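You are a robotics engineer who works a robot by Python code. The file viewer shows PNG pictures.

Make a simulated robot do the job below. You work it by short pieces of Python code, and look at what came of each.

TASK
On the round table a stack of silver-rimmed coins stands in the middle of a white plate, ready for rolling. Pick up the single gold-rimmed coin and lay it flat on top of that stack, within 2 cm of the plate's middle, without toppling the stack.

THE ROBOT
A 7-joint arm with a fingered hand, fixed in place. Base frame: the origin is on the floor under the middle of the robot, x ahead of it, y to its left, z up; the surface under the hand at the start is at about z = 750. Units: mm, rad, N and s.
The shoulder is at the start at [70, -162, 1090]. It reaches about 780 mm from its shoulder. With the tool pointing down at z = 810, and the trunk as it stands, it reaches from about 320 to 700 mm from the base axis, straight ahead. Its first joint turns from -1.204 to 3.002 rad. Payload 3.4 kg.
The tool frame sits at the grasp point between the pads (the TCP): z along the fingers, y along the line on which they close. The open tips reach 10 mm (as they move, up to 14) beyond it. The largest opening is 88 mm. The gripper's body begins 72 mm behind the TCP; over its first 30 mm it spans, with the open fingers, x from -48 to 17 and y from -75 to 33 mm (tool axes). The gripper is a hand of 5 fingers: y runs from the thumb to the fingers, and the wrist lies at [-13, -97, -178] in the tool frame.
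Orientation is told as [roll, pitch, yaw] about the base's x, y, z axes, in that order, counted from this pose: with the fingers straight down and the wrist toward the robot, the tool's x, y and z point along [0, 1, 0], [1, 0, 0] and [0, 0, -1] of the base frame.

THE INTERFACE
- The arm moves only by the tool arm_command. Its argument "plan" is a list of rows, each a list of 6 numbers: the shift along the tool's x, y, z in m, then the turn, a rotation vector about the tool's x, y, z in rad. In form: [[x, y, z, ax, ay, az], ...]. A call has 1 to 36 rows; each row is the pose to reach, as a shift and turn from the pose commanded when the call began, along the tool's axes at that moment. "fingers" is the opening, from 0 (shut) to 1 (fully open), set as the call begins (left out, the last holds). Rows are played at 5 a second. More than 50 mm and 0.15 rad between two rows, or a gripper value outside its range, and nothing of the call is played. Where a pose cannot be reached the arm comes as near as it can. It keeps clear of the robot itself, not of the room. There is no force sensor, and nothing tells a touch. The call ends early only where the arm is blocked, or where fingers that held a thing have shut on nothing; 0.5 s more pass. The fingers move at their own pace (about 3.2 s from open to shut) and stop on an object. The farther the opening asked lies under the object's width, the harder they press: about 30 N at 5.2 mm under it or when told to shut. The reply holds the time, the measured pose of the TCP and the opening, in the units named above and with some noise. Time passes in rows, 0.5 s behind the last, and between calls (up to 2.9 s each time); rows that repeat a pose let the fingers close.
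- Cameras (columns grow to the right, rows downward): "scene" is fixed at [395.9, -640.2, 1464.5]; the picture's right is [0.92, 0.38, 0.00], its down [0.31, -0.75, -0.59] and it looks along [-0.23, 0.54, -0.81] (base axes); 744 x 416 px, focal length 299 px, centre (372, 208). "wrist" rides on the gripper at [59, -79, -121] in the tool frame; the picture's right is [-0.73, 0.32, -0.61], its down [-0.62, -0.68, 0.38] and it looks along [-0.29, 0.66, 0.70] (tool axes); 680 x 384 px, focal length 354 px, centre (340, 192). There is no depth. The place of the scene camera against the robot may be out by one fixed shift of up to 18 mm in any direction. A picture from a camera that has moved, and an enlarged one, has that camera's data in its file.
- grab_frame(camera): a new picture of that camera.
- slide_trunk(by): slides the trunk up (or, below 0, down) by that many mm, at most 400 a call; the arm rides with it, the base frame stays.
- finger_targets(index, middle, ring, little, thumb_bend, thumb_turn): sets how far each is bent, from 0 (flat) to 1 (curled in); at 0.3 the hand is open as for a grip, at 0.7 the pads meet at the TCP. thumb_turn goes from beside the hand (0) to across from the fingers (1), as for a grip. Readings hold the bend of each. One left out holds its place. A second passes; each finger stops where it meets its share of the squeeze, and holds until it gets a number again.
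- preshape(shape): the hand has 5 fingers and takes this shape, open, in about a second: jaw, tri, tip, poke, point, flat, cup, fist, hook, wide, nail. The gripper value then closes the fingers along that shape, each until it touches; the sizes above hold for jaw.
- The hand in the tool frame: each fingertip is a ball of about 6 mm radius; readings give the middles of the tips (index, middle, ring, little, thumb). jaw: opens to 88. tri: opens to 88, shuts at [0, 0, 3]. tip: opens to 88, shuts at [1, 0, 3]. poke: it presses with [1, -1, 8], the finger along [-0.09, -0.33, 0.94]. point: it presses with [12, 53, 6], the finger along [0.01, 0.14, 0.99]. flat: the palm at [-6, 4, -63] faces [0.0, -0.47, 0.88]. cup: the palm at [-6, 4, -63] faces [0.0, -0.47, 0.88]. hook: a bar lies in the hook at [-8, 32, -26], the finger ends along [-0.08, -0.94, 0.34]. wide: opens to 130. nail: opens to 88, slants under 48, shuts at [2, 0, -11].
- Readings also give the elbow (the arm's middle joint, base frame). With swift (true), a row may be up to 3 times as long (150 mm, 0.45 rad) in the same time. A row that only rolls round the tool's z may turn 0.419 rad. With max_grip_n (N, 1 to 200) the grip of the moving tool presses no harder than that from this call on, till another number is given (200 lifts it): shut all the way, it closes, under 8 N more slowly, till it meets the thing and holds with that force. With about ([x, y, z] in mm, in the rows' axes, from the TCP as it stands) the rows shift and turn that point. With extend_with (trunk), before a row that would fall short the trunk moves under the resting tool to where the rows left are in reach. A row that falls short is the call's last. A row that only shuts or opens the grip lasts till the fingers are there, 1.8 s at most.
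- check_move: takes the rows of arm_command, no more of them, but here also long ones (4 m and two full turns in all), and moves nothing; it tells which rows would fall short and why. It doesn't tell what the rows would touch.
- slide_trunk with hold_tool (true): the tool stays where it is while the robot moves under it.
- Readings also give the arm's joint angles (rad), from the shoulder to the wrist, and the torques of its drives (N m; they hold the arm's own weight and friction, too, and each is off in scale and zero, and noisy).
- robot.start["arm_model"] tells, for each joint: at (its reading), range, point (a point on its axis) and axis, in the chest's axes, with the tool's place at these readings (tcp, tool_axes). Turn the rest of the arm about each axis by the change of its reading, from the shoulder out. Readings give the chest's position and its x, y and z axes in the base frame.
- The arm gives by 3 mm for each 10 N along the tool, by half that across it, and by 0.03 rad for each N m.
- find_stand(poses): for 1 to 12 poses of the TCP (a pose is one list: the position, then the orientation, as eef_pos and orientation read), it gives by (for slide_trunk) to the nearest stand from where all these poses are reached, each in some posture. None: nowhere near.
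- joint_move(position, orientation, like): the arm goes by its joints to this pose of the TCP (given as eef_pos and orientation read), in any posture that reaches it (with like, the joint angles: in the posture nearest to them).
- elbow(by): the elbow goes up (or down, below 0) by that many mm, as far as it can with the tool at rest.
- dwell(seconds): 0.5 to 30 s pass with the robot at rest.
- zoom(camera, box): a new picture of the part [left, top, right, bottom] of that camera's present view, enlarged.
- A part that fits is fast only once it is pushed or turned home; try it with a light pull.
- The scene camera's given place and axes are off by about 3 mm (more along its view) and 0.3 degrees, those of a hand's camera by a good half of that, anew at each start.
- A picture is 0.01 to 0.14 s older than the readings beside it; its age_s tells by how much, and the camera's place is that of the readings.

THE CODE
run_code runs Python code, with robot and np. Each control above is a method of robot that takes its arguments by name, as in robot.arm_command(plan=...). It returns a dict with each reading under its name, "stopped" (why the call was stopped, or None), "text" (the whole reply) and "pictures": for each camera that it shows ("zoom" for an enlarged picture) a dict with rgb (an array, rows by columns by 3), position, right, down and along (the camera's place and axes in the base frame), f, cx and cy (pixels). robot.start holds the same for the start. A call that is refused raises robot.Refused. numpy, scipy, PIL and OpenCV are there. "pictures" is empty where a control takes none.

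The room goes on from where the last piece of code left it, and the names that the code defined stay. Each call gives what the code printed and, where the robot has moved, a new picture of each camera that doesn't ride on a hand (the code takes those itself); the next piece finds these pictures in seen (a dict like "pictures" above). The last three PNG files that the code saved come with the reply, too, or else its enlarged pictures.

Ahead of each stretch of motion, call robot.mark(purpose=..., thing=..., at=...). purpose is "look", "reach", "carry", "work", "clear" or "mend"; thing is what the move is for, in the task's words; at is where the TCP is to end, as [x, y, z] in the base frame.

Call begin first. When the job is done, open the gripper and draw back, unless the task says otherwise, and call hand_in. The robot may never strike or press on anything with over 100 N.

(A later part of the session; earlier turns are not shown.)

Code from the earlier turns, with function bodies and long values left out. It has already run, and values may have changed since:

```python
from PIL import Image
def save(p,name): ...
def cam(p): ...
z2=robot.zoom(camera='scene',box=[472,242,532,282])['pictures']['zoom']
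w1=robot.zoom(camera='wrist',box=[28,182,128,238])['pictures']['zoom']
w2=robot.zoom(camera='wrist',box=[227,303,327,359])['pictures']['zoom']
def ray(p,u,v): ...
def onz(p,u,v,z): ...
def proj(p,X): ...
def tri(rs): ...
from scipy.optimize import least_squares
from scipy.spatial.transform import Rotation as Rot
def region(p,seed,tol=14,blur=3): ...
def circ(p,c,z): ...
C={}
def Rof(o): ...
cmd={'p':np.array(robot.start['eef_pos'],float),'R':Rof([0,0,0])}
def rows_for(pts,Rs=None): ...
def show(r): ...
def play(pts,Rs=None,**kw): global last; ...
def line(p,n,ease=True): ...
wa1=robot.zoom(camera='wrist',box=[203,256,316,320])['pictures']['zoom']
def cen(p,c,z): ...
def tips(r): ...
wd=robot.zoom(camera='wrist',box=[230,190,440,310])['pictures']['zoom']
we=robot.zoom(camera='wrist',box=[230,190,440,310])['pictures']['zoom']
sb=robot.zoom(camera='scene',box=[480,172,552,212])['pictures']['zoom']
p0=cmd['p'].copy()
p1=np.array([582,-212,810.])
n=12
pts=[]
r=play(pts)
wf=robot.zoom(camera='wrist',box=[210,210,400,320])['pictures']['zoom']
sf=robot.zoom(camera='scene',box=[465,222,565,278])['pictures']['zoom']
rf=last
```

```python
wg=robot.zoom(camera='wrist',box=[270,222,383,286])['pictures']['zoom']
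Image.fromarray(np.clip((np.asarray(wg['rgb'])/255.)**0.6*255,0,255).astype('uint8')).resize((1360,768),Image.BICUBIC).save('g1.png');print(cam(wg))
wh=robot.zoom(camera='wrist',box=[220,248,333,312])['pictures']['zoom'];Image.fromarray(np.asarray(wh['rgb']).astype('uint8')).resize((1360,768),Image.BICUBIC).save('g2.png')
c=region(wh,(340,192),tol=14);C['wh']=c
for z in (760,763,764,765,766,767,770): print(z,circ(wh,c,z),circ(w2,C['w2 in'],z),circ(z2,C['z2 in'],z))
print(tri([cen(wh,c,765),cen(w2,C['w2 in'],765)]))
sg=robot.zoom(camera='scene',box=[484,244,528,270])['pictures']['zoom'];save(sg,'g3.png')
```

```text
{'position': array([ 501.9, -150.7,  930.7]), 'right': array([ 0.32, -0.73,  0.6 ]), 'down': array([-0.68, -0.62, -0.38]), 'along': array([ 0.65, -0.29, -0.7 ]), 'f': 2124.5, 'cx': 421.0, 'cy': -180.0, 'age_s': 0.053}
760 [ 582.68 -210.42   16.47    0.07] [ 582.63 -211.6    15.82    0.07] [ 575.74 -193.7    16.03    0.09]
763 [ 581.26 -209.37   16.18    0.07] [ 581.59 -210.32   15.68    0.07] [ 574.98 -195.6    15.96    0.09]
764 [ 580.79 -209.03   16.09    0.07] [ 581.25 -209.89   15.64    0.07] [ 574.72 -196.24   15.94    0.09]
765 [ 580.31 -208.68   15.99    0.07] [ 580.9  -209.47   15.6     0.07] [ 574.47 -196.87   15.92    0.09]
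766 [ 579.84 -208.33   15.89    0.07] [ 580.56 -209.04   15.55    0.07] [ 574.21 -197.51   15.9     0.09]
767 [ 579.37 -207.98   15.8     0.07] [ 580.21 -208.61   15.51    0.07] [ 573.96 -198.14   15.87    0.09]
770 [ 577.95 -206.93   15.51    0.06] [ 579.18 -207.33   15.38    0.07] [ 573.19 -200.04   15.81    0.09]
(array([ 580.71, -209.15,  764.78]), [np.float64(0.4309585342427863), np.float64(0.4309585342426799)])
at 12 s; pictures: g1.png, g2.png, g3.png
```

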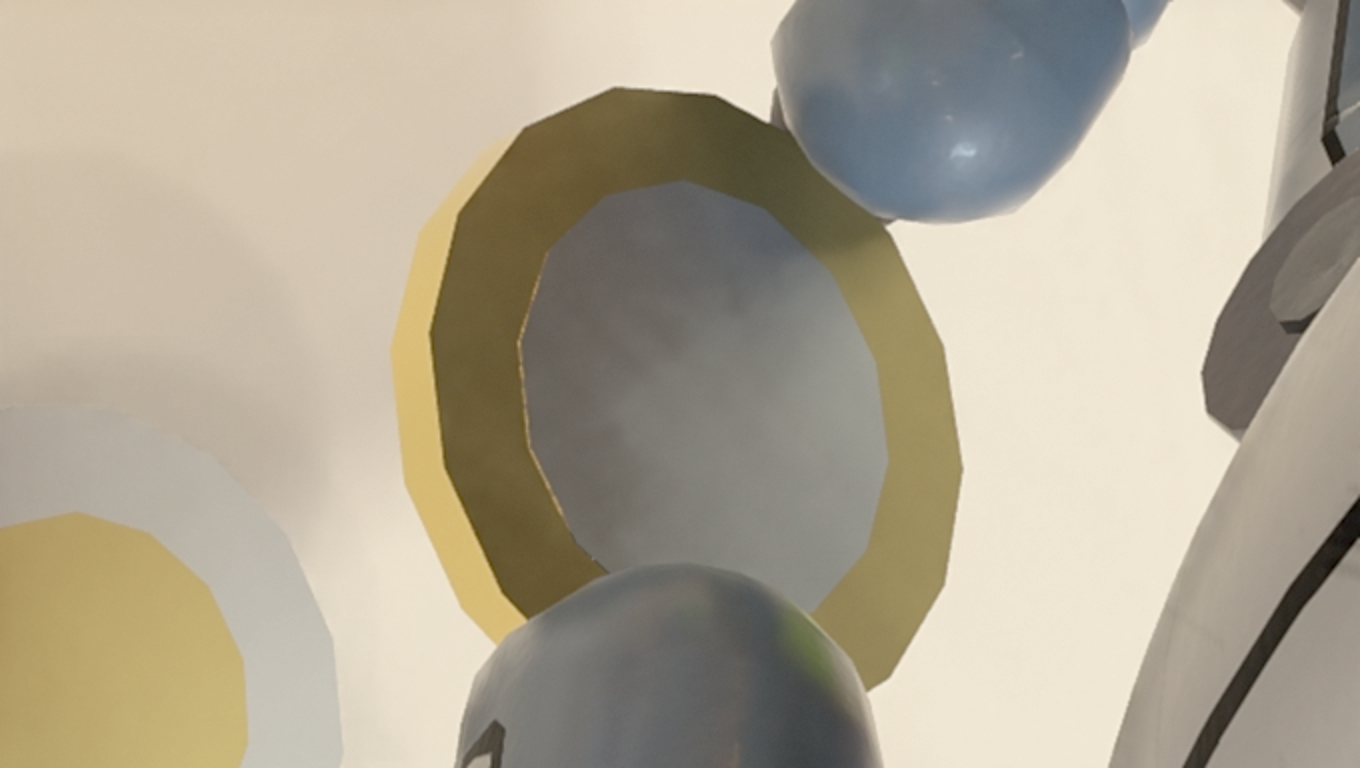

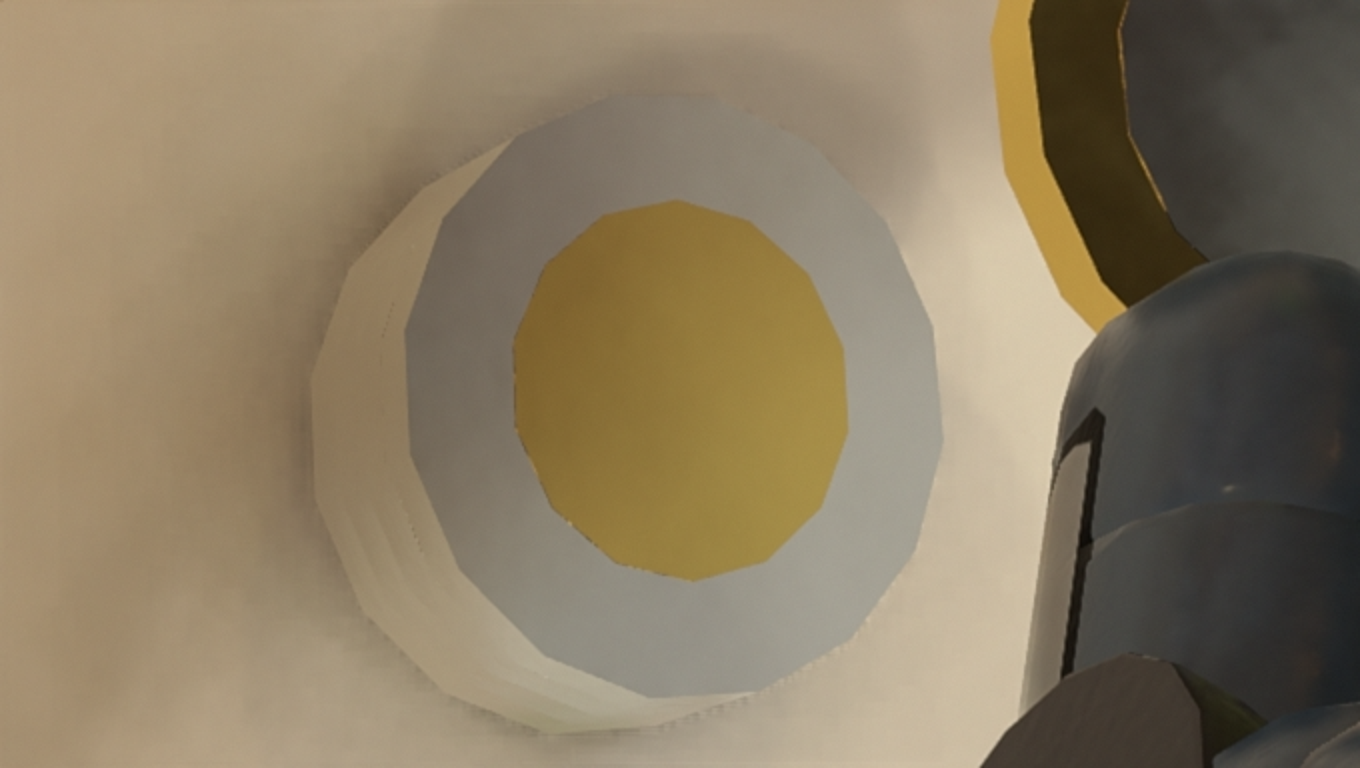

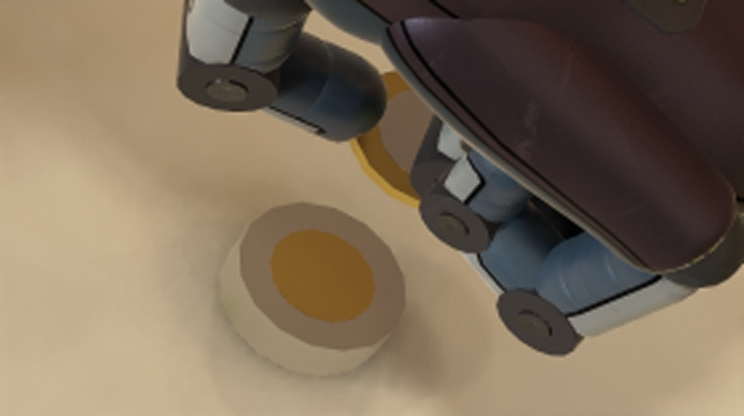

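```python
def fitpoly(p,V,dia,X0,N=16,flat=False):
    ks=np.array(list(V.keys()));uv=np.array(list(V.values()))/2.
    def pts(x):
        a=x[5]-ks*2*np.pi/N
        P=np.stack([np.cos(a),np.sin(a),0*a],1)*dia/2
        return x[:3]+Rot.from_rotvec([x[3],x[4],0]).apply(P)
    best=None
    for a0 in np.arange(0,6.3,0.8):
        r=least_squares(lambda x:np.r_[(proj(p,pts(x))-uv).ravel(),x[3:5]*(1000 if flat else 0)],[*X0,0,0,a0])
        if np.hypot(*r.x[3:5])<0.6 and (best is None or r.cost<best.cost): best=r
    return best.x[:3],np.degrees(best.x[3:5]),np.std(best.fun)
Vc={0:(493,588),1:(444,467),2:(431,335),3:(458,214),4:(524,128),5:(615,87),6:(715,95),9:(944,347),10:(962,468),11:(945,585),12:(892,677)}
Vs={0:(405,333),1:(443,217),2:(518,133),6:(885,220),7:(932,323),8:(943,437),9:(917,548),10:(852,640),11:(757,692),12:(650,697),13:(545,657),14:(461,570),15:(411,455)}
print(fitpoly(wg,Vc,23.25,[581,-209,815]))
print(fitpoly(wh,Vs,25.75,[581,-209,765]),fitpoly(wh,Vs,25.75,[581,-209,765],flat=True))
Vb={0:(462,607),1:(404,482),2:(391,353),3:(419,234)}
print(tips(rf)[[0,4]])
# stack bottom
for z in (752,754,756,758): print(z,onz(wh,311/2,380/2,z),onz(wh,405/2,333/2,765))
print(np.array(wg['position'])-np.array(rf['eef_pos']),cmd['p'])
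```

```text
(array([ 579.72, -207.2 ,  813.37]), array([ 0.73, -0.46]), np.float64(0.9963417683399993))
(array([ 578.88, -207.54,  768.07]), array([ 0.65, -0.34]), np.float64(0.5794758407886549)) (array([ 578.97, -207.62,  767.86]), array([ 0.01, -0.01]), np.float64(0.6714131819272988))
[[ 595.11 -206.75  819.29]
 [ 563.81 -207.19  820.72]]
752 [ 576.71 -197.57  752.  ] [ 575.17 -196.61  765.  ]
754 [ 575.87 -197.05  754.  ] [ 575.17 -196.61  765.  ]
756 [ 575.03 -196.52  756.  ] [ 575.17 -196.61  765.  ]
758 [ 574.2 -196.   758. ] [ 575.17 -196.61  765.  ]
[-79.3  58.2 121.1] [ 582. -212.  810.]
at 12 s; pictures: none, as the robot has not moved
```

```python
def big(p,name,box=None,s=2,g=1.0):
    im=Image.fromarray(np.clip((np.asarray(p['rgb'])/255.)**g*255,0,255).astype('uint8'))
    if box: im=im.crop(box)
    im.resize((im.width*s,im.height*s),Image.BICUBIC).save(name)
big(sg,'h1.png',(200,50,480,390),3)
big(wa1,'h2.png');big(w1,'h3.png')
```

```text
at 12 s; pictures: h1.png, h2.png, h3.png
```

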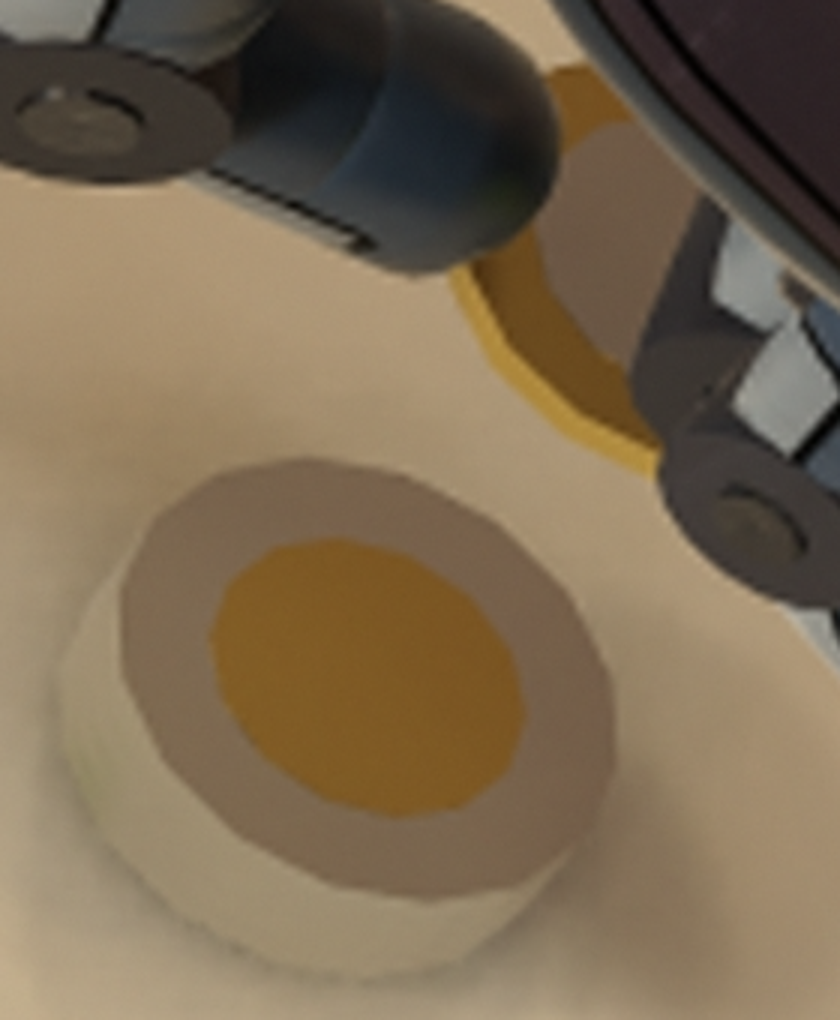

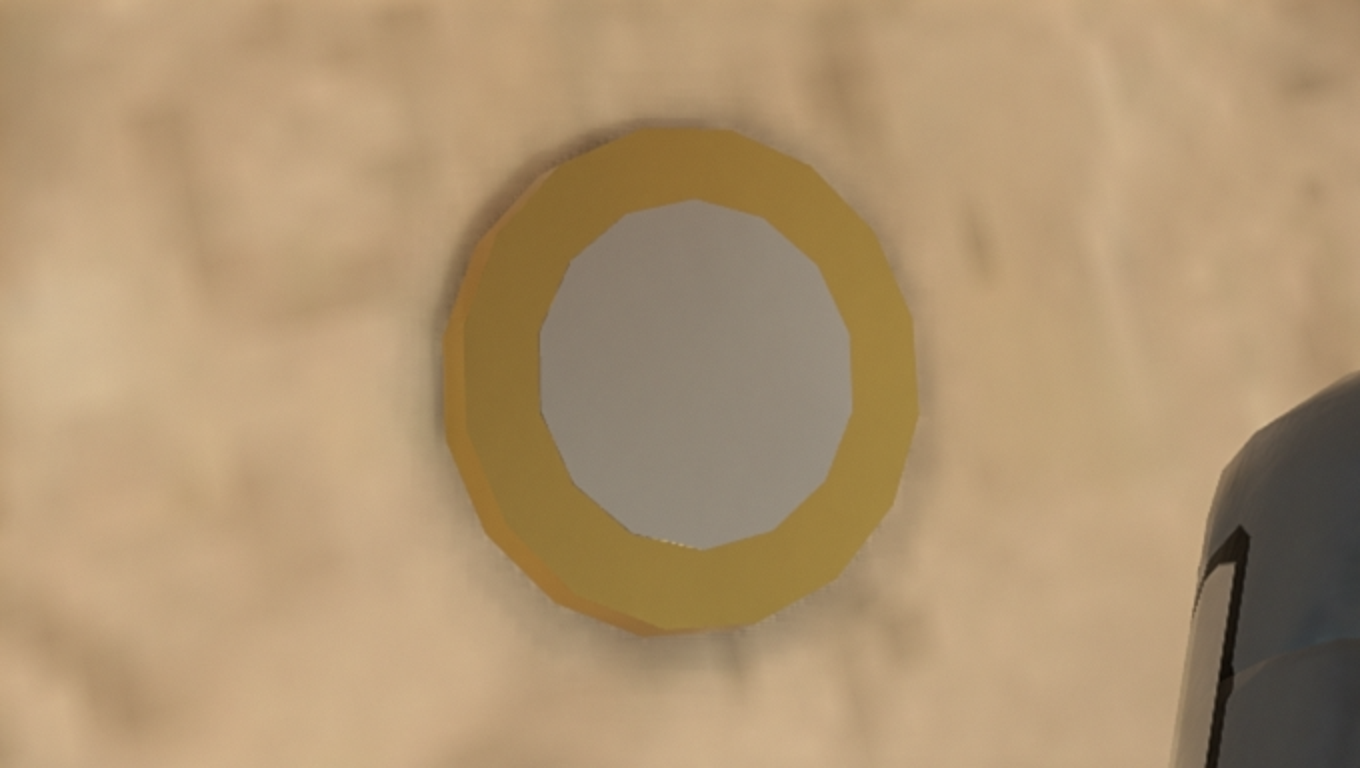

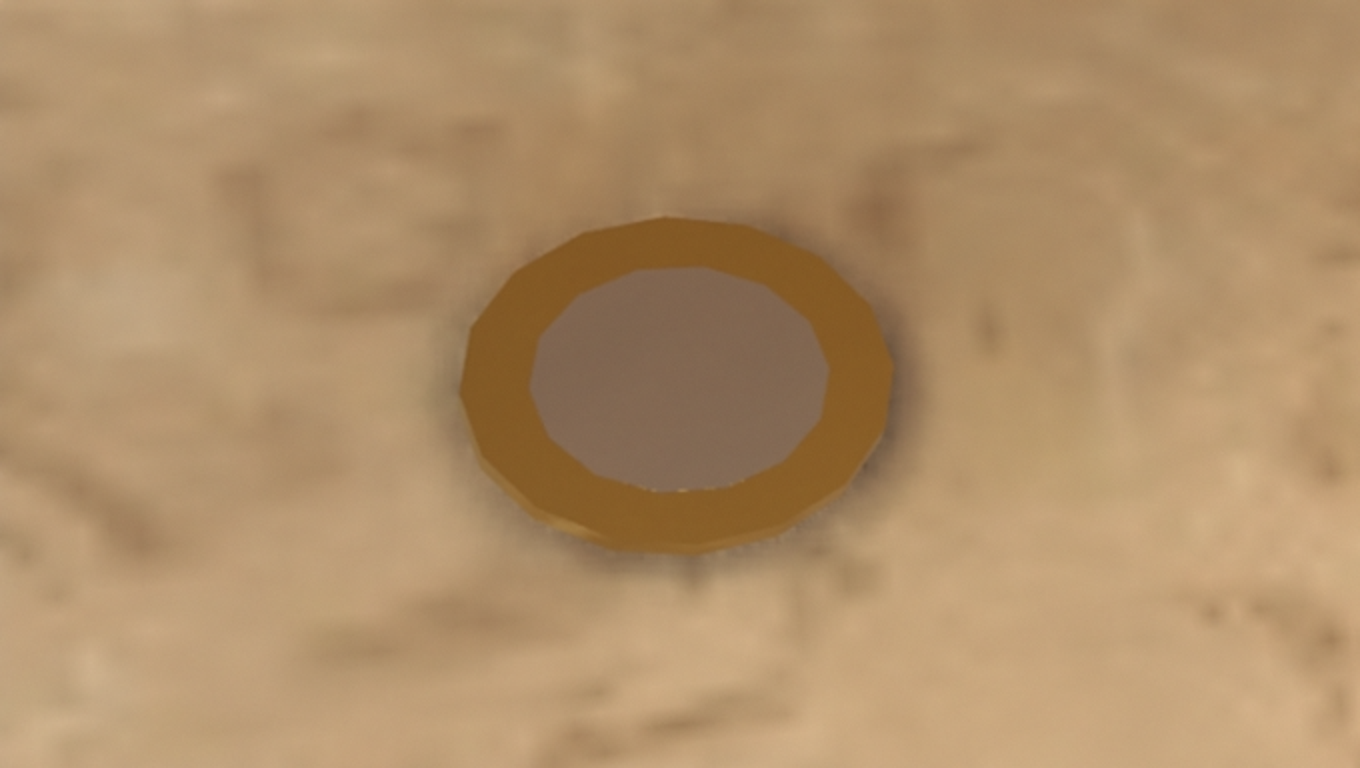

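```python
Va={0:(464,324),1:(493,236),2:(556,167),3:(641,128),4:(731,129),5:(812,167),6:(877,233),7:(913,320),8:(918,415),9:(893,505),10:(836,580),11:(754,623),12:(661,628),13:(572,591),14:(505,519),15:(467,423)}
V1={0:(460,391),1:(470,329),2:(515,272),3:(584,233),4:(664,217),5:(744,225),6:(816,255),7:(870,306),8:(893,367),9:(883,430)}
for d in (22.8,23.0,23.25): print(d,fitpoly(wa1,Va,d,[580,12,752],flat=True),fitpoly(w1,V1,d,[580,12,752],flat=True),fitpoly(wg,Vc,d,[581,-209,815]))
# scene: held coin edges
outer=np.array([(470,268),(508,340),(578,410),(652,447),(545,75),(580,64)])/3+[200,50]
inner=np.array([(545,275),(575,325),(612,360),(566,155),(600,127),(630,122),(536,232)])/3+[200,50]
cs=region(sg,(322,275),tol=14)
for d in (22.8,23.0,23.25):
    Xc=fitpoly(wg,Vc,d,[581,-209,815])[0]
    Po=np.array([onz(sg,u,v,Xc[2]) for u,v in outer])[:,:2];Pi=np.array([onz(sg,u,v,Xc[2]) for u,v in inner])[:,:2]
    rr=least_squares(lambda x:np.r_[np.linalg.norm(Po-x,axis=1)-d/2*0.99,np.linalg.norm(Pi-x,axis=1)-7.9],Po.mean(0)+[4,2])
    sh=np.r_[Xc[:2]-rr.x,0];s2=dict(sg);s2['position']=sg['position']+sh
    Xs,e=tri([cen(s2,cs,766),cen(wh,C['wh'],766)])
    print(d,Xc,sh,rr.fun,'\n  stack',Xs,e,'offset',Xs-Xc)
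Xc=fitpoly(wg,Vc,23.25,[581,-209,815])[0]
for k in Vb:
    P=onz(wg,*np.array(Vc[k])/2,Xc[2]);print('thick',least_squares(lambda t:proj(wg,P-[0,0,t[0]])-np.array(Vb[k])/2,[2]).x)
```

```text
22.8 (array([579.69,  13.83, 754.64]), array([-0.02,  0.  ]), np.float64(1.0011034760693)) (array([578.21,  11.88, 756.29]), array([0., 0.]), np.float64(0.6094244064817699)) (array([ 578.22, -206.1 ,  815.64]), array([ 0.73, -0.46]), np.float64(0.9963417683389656))
23.0 (array([580.37,  13.33, 753.04]), array([-0.02,  0.  ]), np.float64(1.0011034759262416)) (array([579.27,  12.49, 753.08]), array([0., 0.]), np.float64(0.6094244064601926)) (array([ 578.89, -206.59,  814.63]), array([ 0.73, -0.46]), np.float64(0.9963417683385392))
23.25 (array([581.22,  12.71, 751.05]), array([-0.02,  0.  ]), np.float64(1.0011034769554583)) (array([580.59,  13.24, 749.07]), array([0., 0.]), np.float64(0.6094244064760834)) (array([ 579.72, -207.2 ,  813.37]), array([ 0.73, -0.46]), np.float64(0.9963417683399993))
22.8 [ 578.22 -206.1   815.64] [ 4.95 -6.93  0.  ] [ 0.08  0.12  0.29  0.19  0.24  0.21 -0.18 -0.1  -0.02 -0.22  0.13  0.03
 -0.24] 
  stack [ 578.04 -206.96  769.91] [np.float64(0.049130867141599574), np.float64(0.04913086714139844)] offset [ -0.17  -0.85 -45.73]
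23.0 [ 578.89 -206.59  814.63] [ 5.31 -8.12  0.  ] [ 0.03  0.07  0.24  0.13  0.17  0.14 -0.13 -0.06  0.02 -0.19  0.15  0.04
 -0.19] 
  stack [ 578.67 -207.39  768.68] [np.float64(0.09293886416126297), np.float64(0.09293886416100171)] offset [ -0.21  -0.8  -45.95]
23.25 [ 579.72 -207.2   813.37] [ 5.76 -9.6   0.  ] [-0.02  0.01  0.17  0.05  0.09  0.04 -0.07  0.    0.07 -0.15  0.18  0.06
 -0.13] 
  stack [ 579.46 -207.92  767.13] [np.float64(0.14744530723970392), np.float64(0.1474453072394579)] offset [ -0.26  -0.72 -46.24]
thick [2.03]
thick [2.42]
thick [2.49]
thick [2.48]
at 12 s; pictures: none, as the robot has not moved
```

```python
robot.mark(purpose='carry',thing='gold-rimmed coin',at=[581,-209.7,766])
r=play(line(cmd['p']+[-0.25,-0.75,-40.5],6))
wi=robot.zoom(camera='wrist',box=[270,222,383,286])['pictures']['zoom'];big(wi,'g1.png',g=0.6);print(cam(wi))
si=robot.zoom(camera='scene',box=[484,244,528,270])['pictures']['zoom'];big(si,'g3.png',(160,110,480,400),3)
```

```text
time_s 13.8
stopped None
eef_pos [581.0, -210.6, 769.3]
orientation [0.002, 0.001, -0.002]
finger_gap 16.4
bend [0.72, 0.99, 1.0, 1.0, 0.5, 1.0]
fingertips [[2.2, 13.9, -9.7], [-7.2, -1.9, -46.7], [-20.7, -4.6, -54.3], [-31.0, -5.6, -57.9], [1.7, -17.4, -11.1]]
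joint torques [12.02, 0.72, 4.82, -0.17, -0.31, -0.2, 0.06]
{'position': array([ 503.4, -153.3,  890. ]), 'right': array([ 0.32, -0.73,  0.61]), 'down': array([-0.68, -0.62, -0.38]), 'along': array([ 0.66, -0.29, -0.7 ]), 'f': 2124.5, 'cx': 421.0, 'cy': -180.0, 'age_s': 0.05}
at 14 s; pictures: scene, g1.png, g3.png
```

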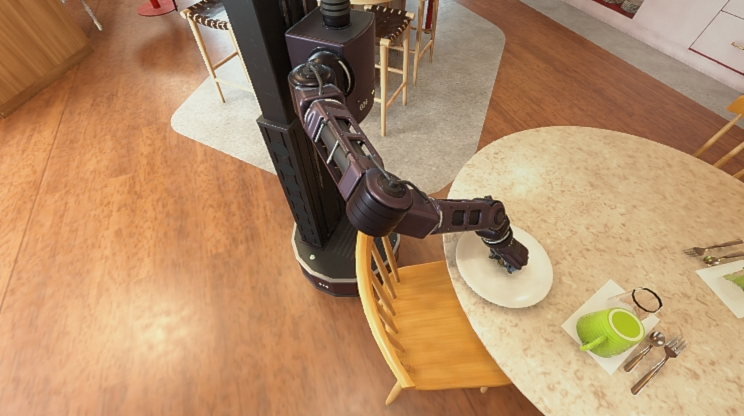

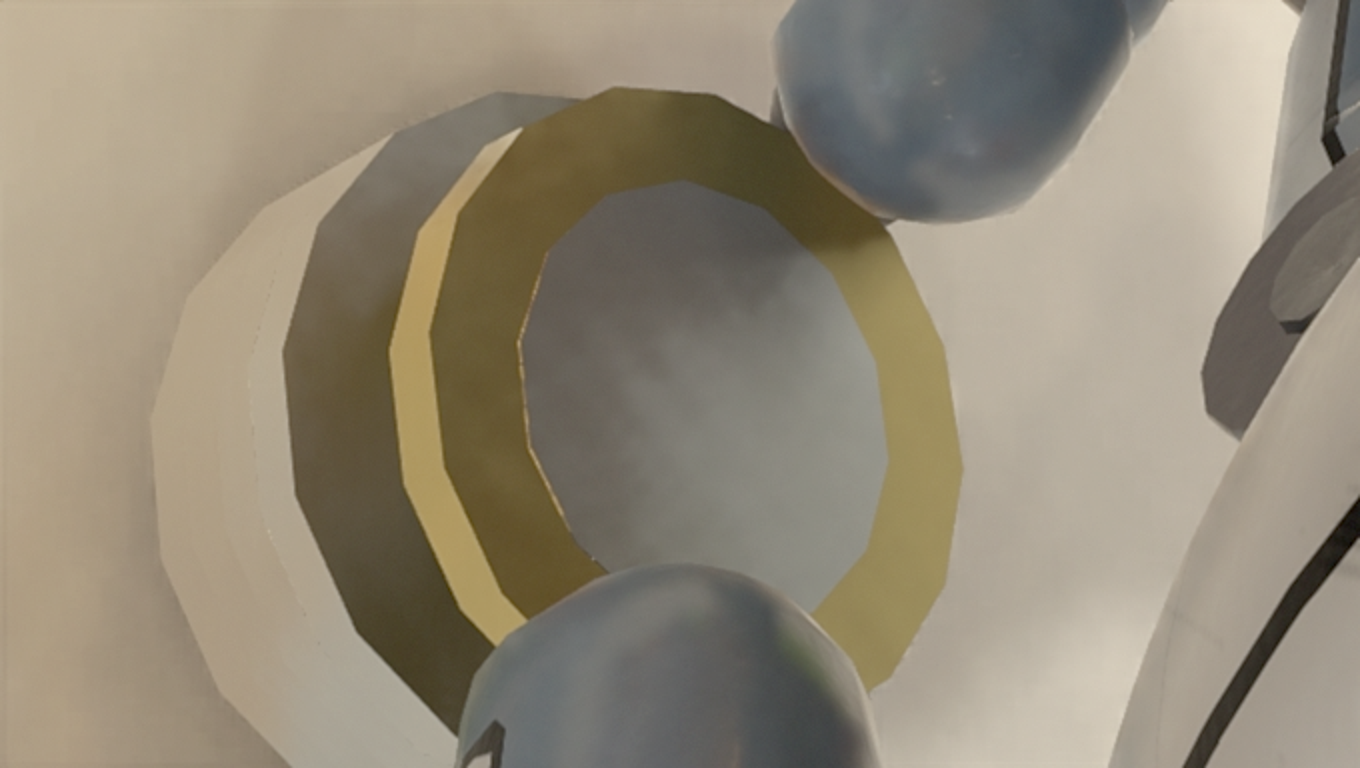

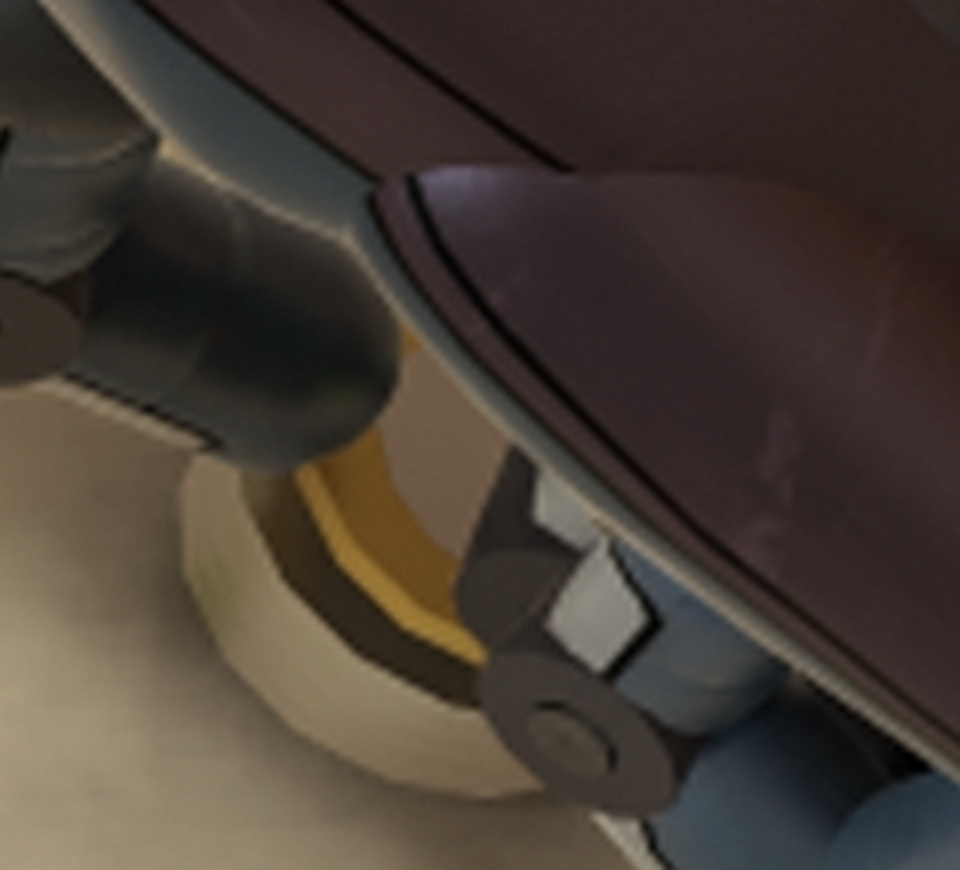

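```python
Xc=fitpoly(wi,Vc,23.25,[581,-209,773])[0]
Vs2={-2:(357,632),-1:(296,495),0:(284,354),1:(317,227),2:(394,133),3:(499,91)}
# scene: coin vertices moved from (508,340),(578,410) in the former crop to (352,538),(418,607) now
old=np.array([(508,340),(578,410),(375,243)])/3+[200,50];new=np.array([(350,537),(418,606),(226,446)])/3+[160,110]
Xc0=fitpoly(wg,Vc,23.25,[581,-209,815])[0]
print('scene move',[onz(s2,*b,Xc0[2]-40.5)-onz(s2,*a,Xc0[2]) for a,b in zip(old,new)])
for d in (25.6,25.75,25.9,26.1):
    X=fitpoly(wi,Vs2,d,[581,-209,767],flat=True);print(d,X,X[0]-Xc)
```

```text
scene move [array([  0.18,  -1.22, -40.5 ]), array([  0.27,  -1.23, -40.5 ]), array([  0.32,  -1.38, -40.5 ])]
25.6 (array([ 580.84, -208.56,  767.7 ]), array([-0.  , -0.01]), np.float64(0.7044440495640801)) [-0.54  1.28 -5.09]
25.75 (array([ 581.3 , -208.88,  766.98]), array([-0.  , -0.01]), np.float64(0.7044440497789888)) [-0.09  0.95 -5.81]
25.9 (array([ 581.75, -209.21,  766.27]), array([-0.  , -0.01]), np.float64(0.7044440501737039)) [ 0.36  0.63 -6.53]
26.1 (array([ 582.35, -209.64,  765.31]), array([-0.  , -0.01]), np.float64(0.7044440496248855)) [ 0.97  0.2  -7.48]
at 14 s; pictures: none, as the robot has not moved
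```

```python
r=play(line(cmd['p']+[-0.3,0.7,-3.5],3))
wj=robot.zoom(camera='wrist',box=[270,222,383,286])['pictures']['zoom'];big(wj,'g1.png',g=0.6);print(cam(wj))
sj=robot.zoom(camera='scene',box=[484,244,528,270])['pictures']['zoom'];big(sj,'g3.png',(160,110,480,400),3)
```

```text
time_s 14.6
stopped None
eef_pos [580.5, -210.2, 766.0]
orientation [0.002, 0.001, -0.002]
finger_gap 16.4
bend [0.72, 0.99, 1.0, 1.0, 0.5, 1.0]
fingertips [[2.2, 13.9, -9.7], [-7.2, -1.9, -46.7], [-20.7, -4.6, -54.3], [-31.0, -5.6, -57.9], [1.7, -17.4, -11.1]]
joint torques [11.98, -0.06, 4.77, -0.58, -0.35, -0.18, 0.04]
{'position': array([ 502.5, -151.4,  887.8]), 'right': array([ 0.32, -0.73,  0.6 ]), 'down': array([-0.68, -0.62, -0.38]), 'along': array([ 0.66, -0.29, -0.7 ]), 'f': 2124.5, 'cx': 421.0, 'cy': -180.0, 'age_s': 0.027}
at 15 s; pictures: scene, g1.png, g3.png
```

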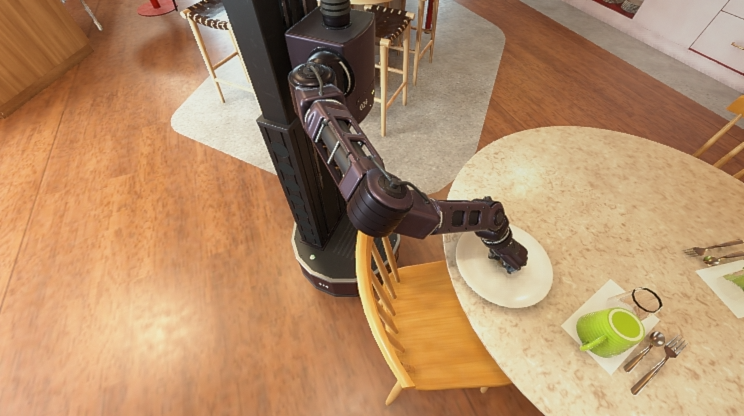

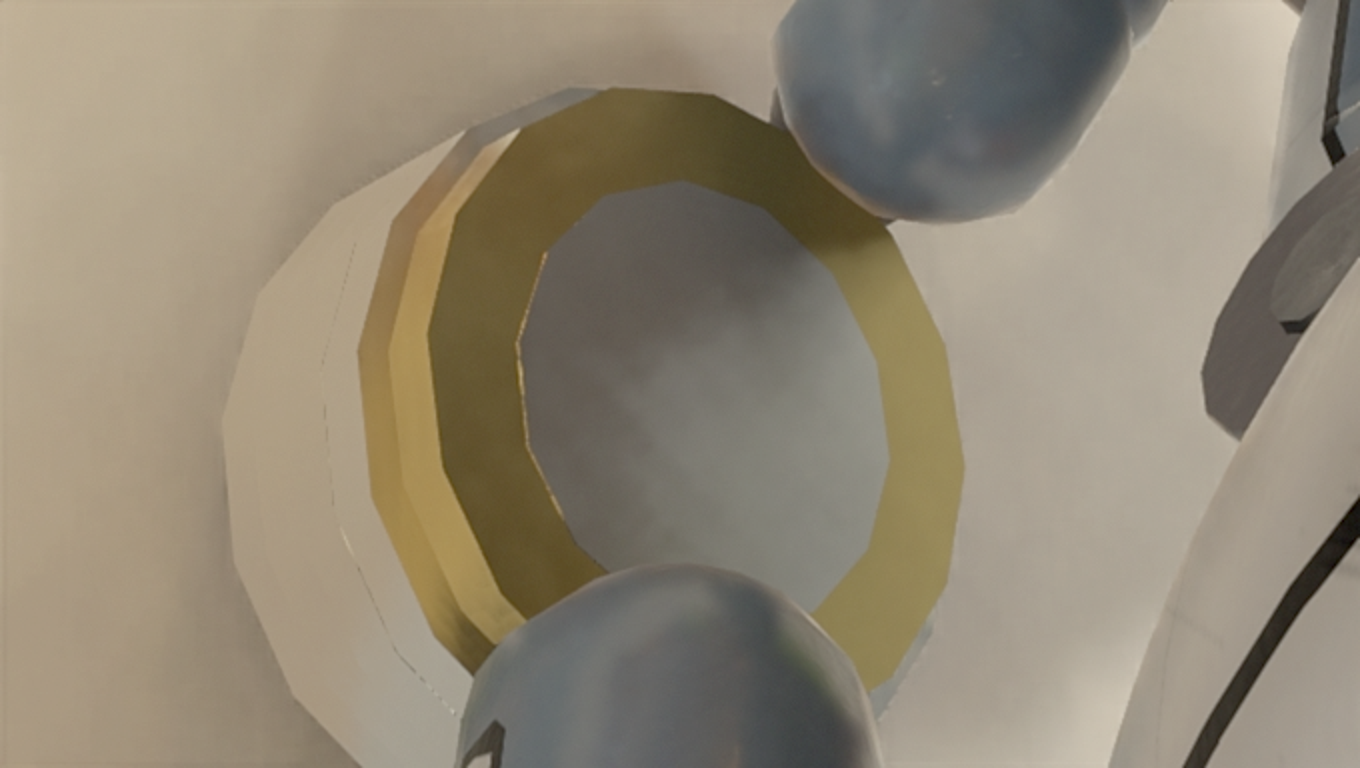

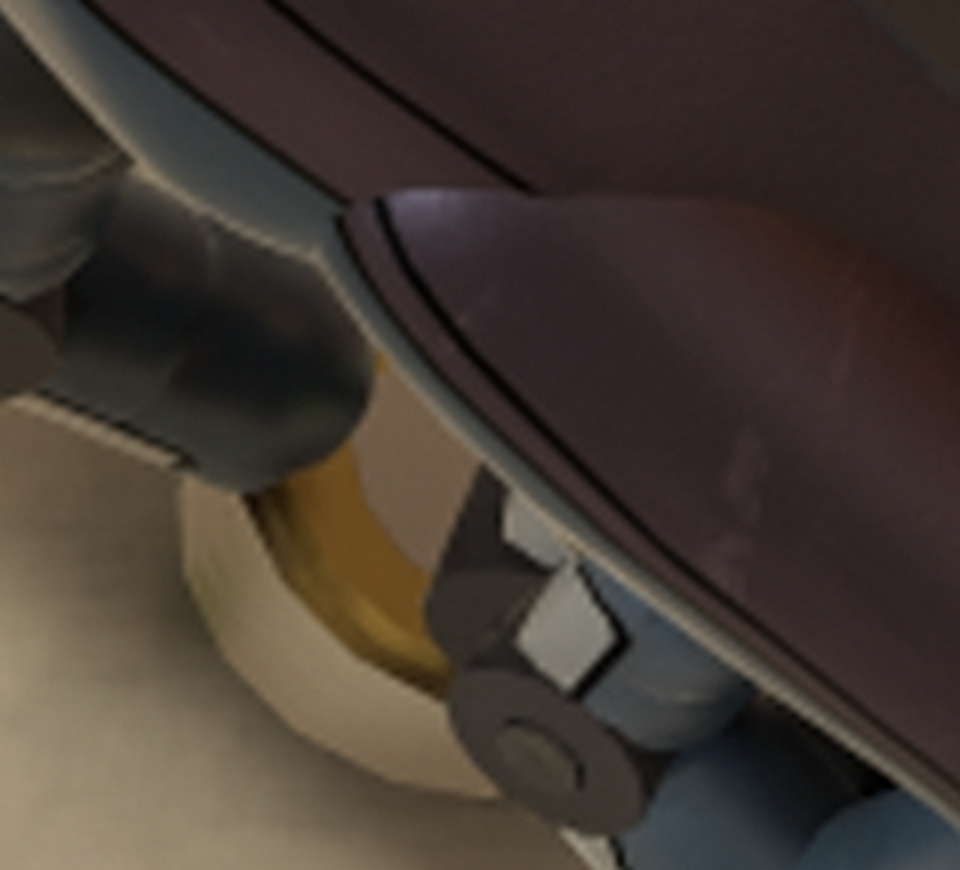

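```python
robot.mark(purpose='clear',thing='gold-rimmed coin',at=[570,-210,880])
r=play([cmd['p']],fingers=33/88)
wj=robot.zoom(camera='wrist',box=[250,205,410,300])['pictures']['zoom'];big(wj,'g1.png',g=0.6,s=1)
sj=robot.zoom(camera='scene',box=[484,244,528,270])['pictures']['zoom'];big(sj,'g3.png',s=1)
```

```text
time_s 16.0
stopped None
eef_pos [580.1, -210.4, 766.3]
orientation [0.002, 0.001, -0.002]
finger_gap 32.5
bend [0.64, 0.93, 0.97, 0.98, 0.44, 1.0]
fingertips [[1.2, 21.7, -10.6], [-6.8, -4.0, -39.9], [-21.6, -6.5, -48.8], [-31.3, -6.9, -54.6], [0.6, -23.4, -11.2]]
joint torques [12.14, 0.3, 4.55, -0.43, -0.29, -0.17, 0.01]
at 16 s; pictures: scene, g1.png, g3.png
```

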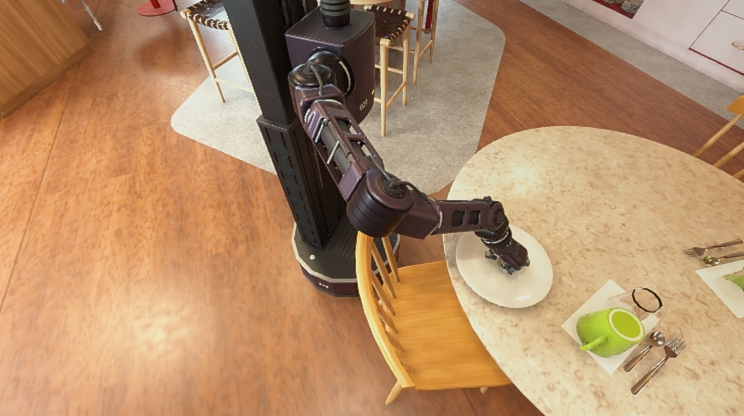

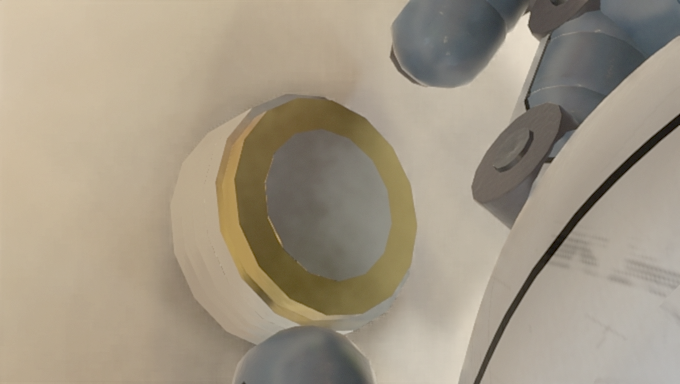

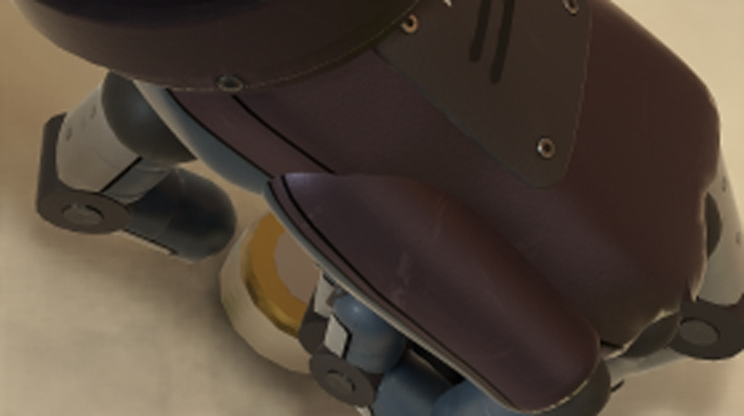

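```python
robot.mark(purpose='clear',thing='gold-rimmed coin',at=[581,-210,906])
r=play(line(cmd['p']+[0,0,140],9),fingers=1.0)
wk=robot.grab_frame(camera='wrist')['pictures']['wrist'];u,v=proj(wk,[580.5,-208.5,768]);print(u,v)
wl=robot.zoom(camera='wrist',box=[int(u-56),int(min(v-32,320)),int(u+57),int(min(v+32,384))])['pictures']['zoom'];big(wl,'g1.png',s=1)
sk=robot.zoom(camera='scene',box=[472,242,532,282])['pictures']['zoom'];big(sk,'g2.png',s=1)
sl=robot.zoom(camera='scene',box=[405,195,605,315])['pictures']['zoom'];big(sl,'g3.png',s=1)
rim=np.array([(202,200),(215,150),(260,108),(330,92),(400,106),(470,152),(520,215),(539,280),(520,345),(480,380),(420,391),(340,374),(270,331),(220,266)],float)
s4=dict(sl);s4['position']=sl['position']+sh
for z in (762,768,775): print(z,circ(s4,rim,z))
```

```text
time_s 18.3
stopped None
eef_pos [580.7, -210.7, 906.9]
orientation [0.002, 0.001, -0.002]
finger_gap 82.3
bend [0.31, 0.93, 0.95, 0.97, 0.3, 0.97]
fingertips [[-0.2, 49.0, 2.2], [-6.8, -4.0, -39.9], [-21.7, -6.4, -47.0], [-31.0, -7.1, -51.3], [0.0, -49.9, 0.7]]
joint torques [11.43, -2.1, 5.11, -1.54, -0.36, -0.34, 0.07]
211.5008458261579 306.2595177129991
762 [ 582.06 -202.57  241.03    1.62]
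768 [ 580.52 -206.39  238.97    1.6 ]
775 [ 578.73 -210.85  236.57    1.59]
at 18 s; pictures: scene, g1.png, g2.png, g3.png
```

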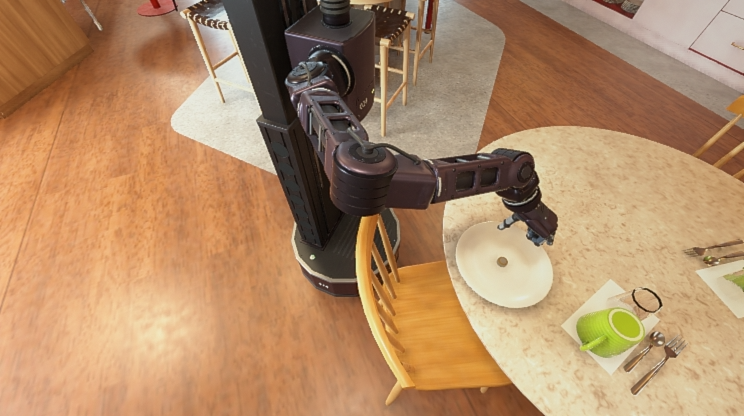

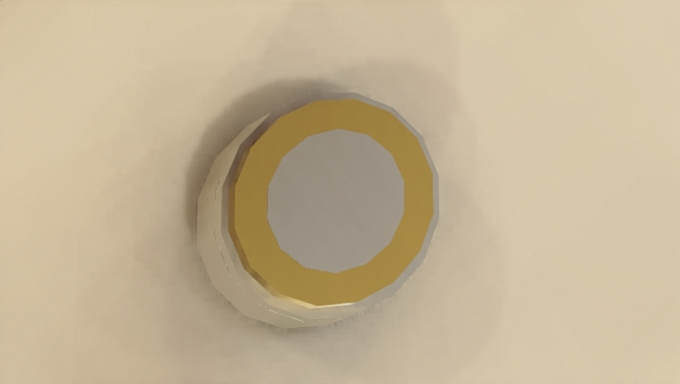

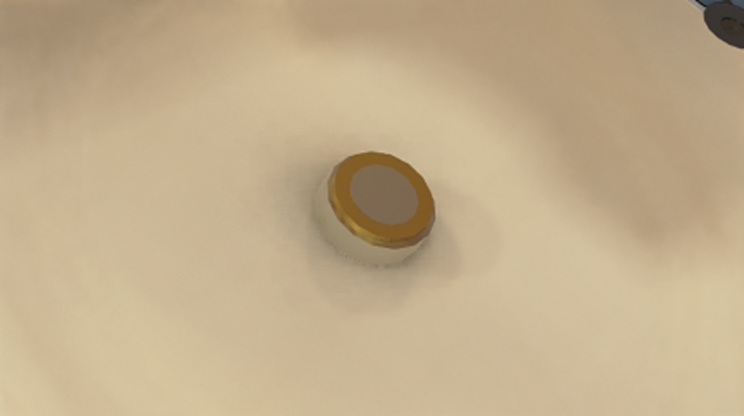

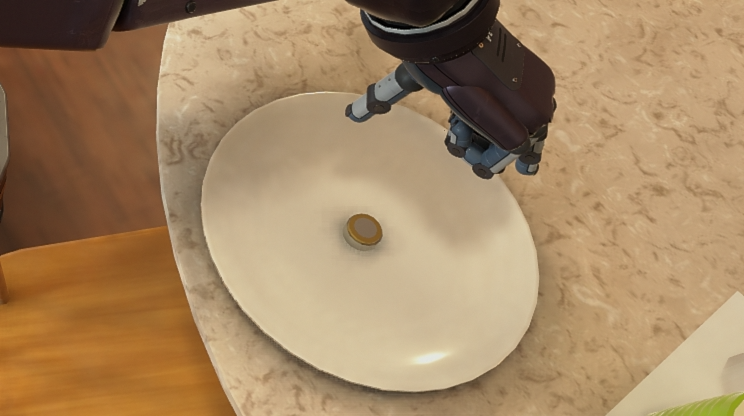

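Request:
hand_in()

```text
Handed in.
```

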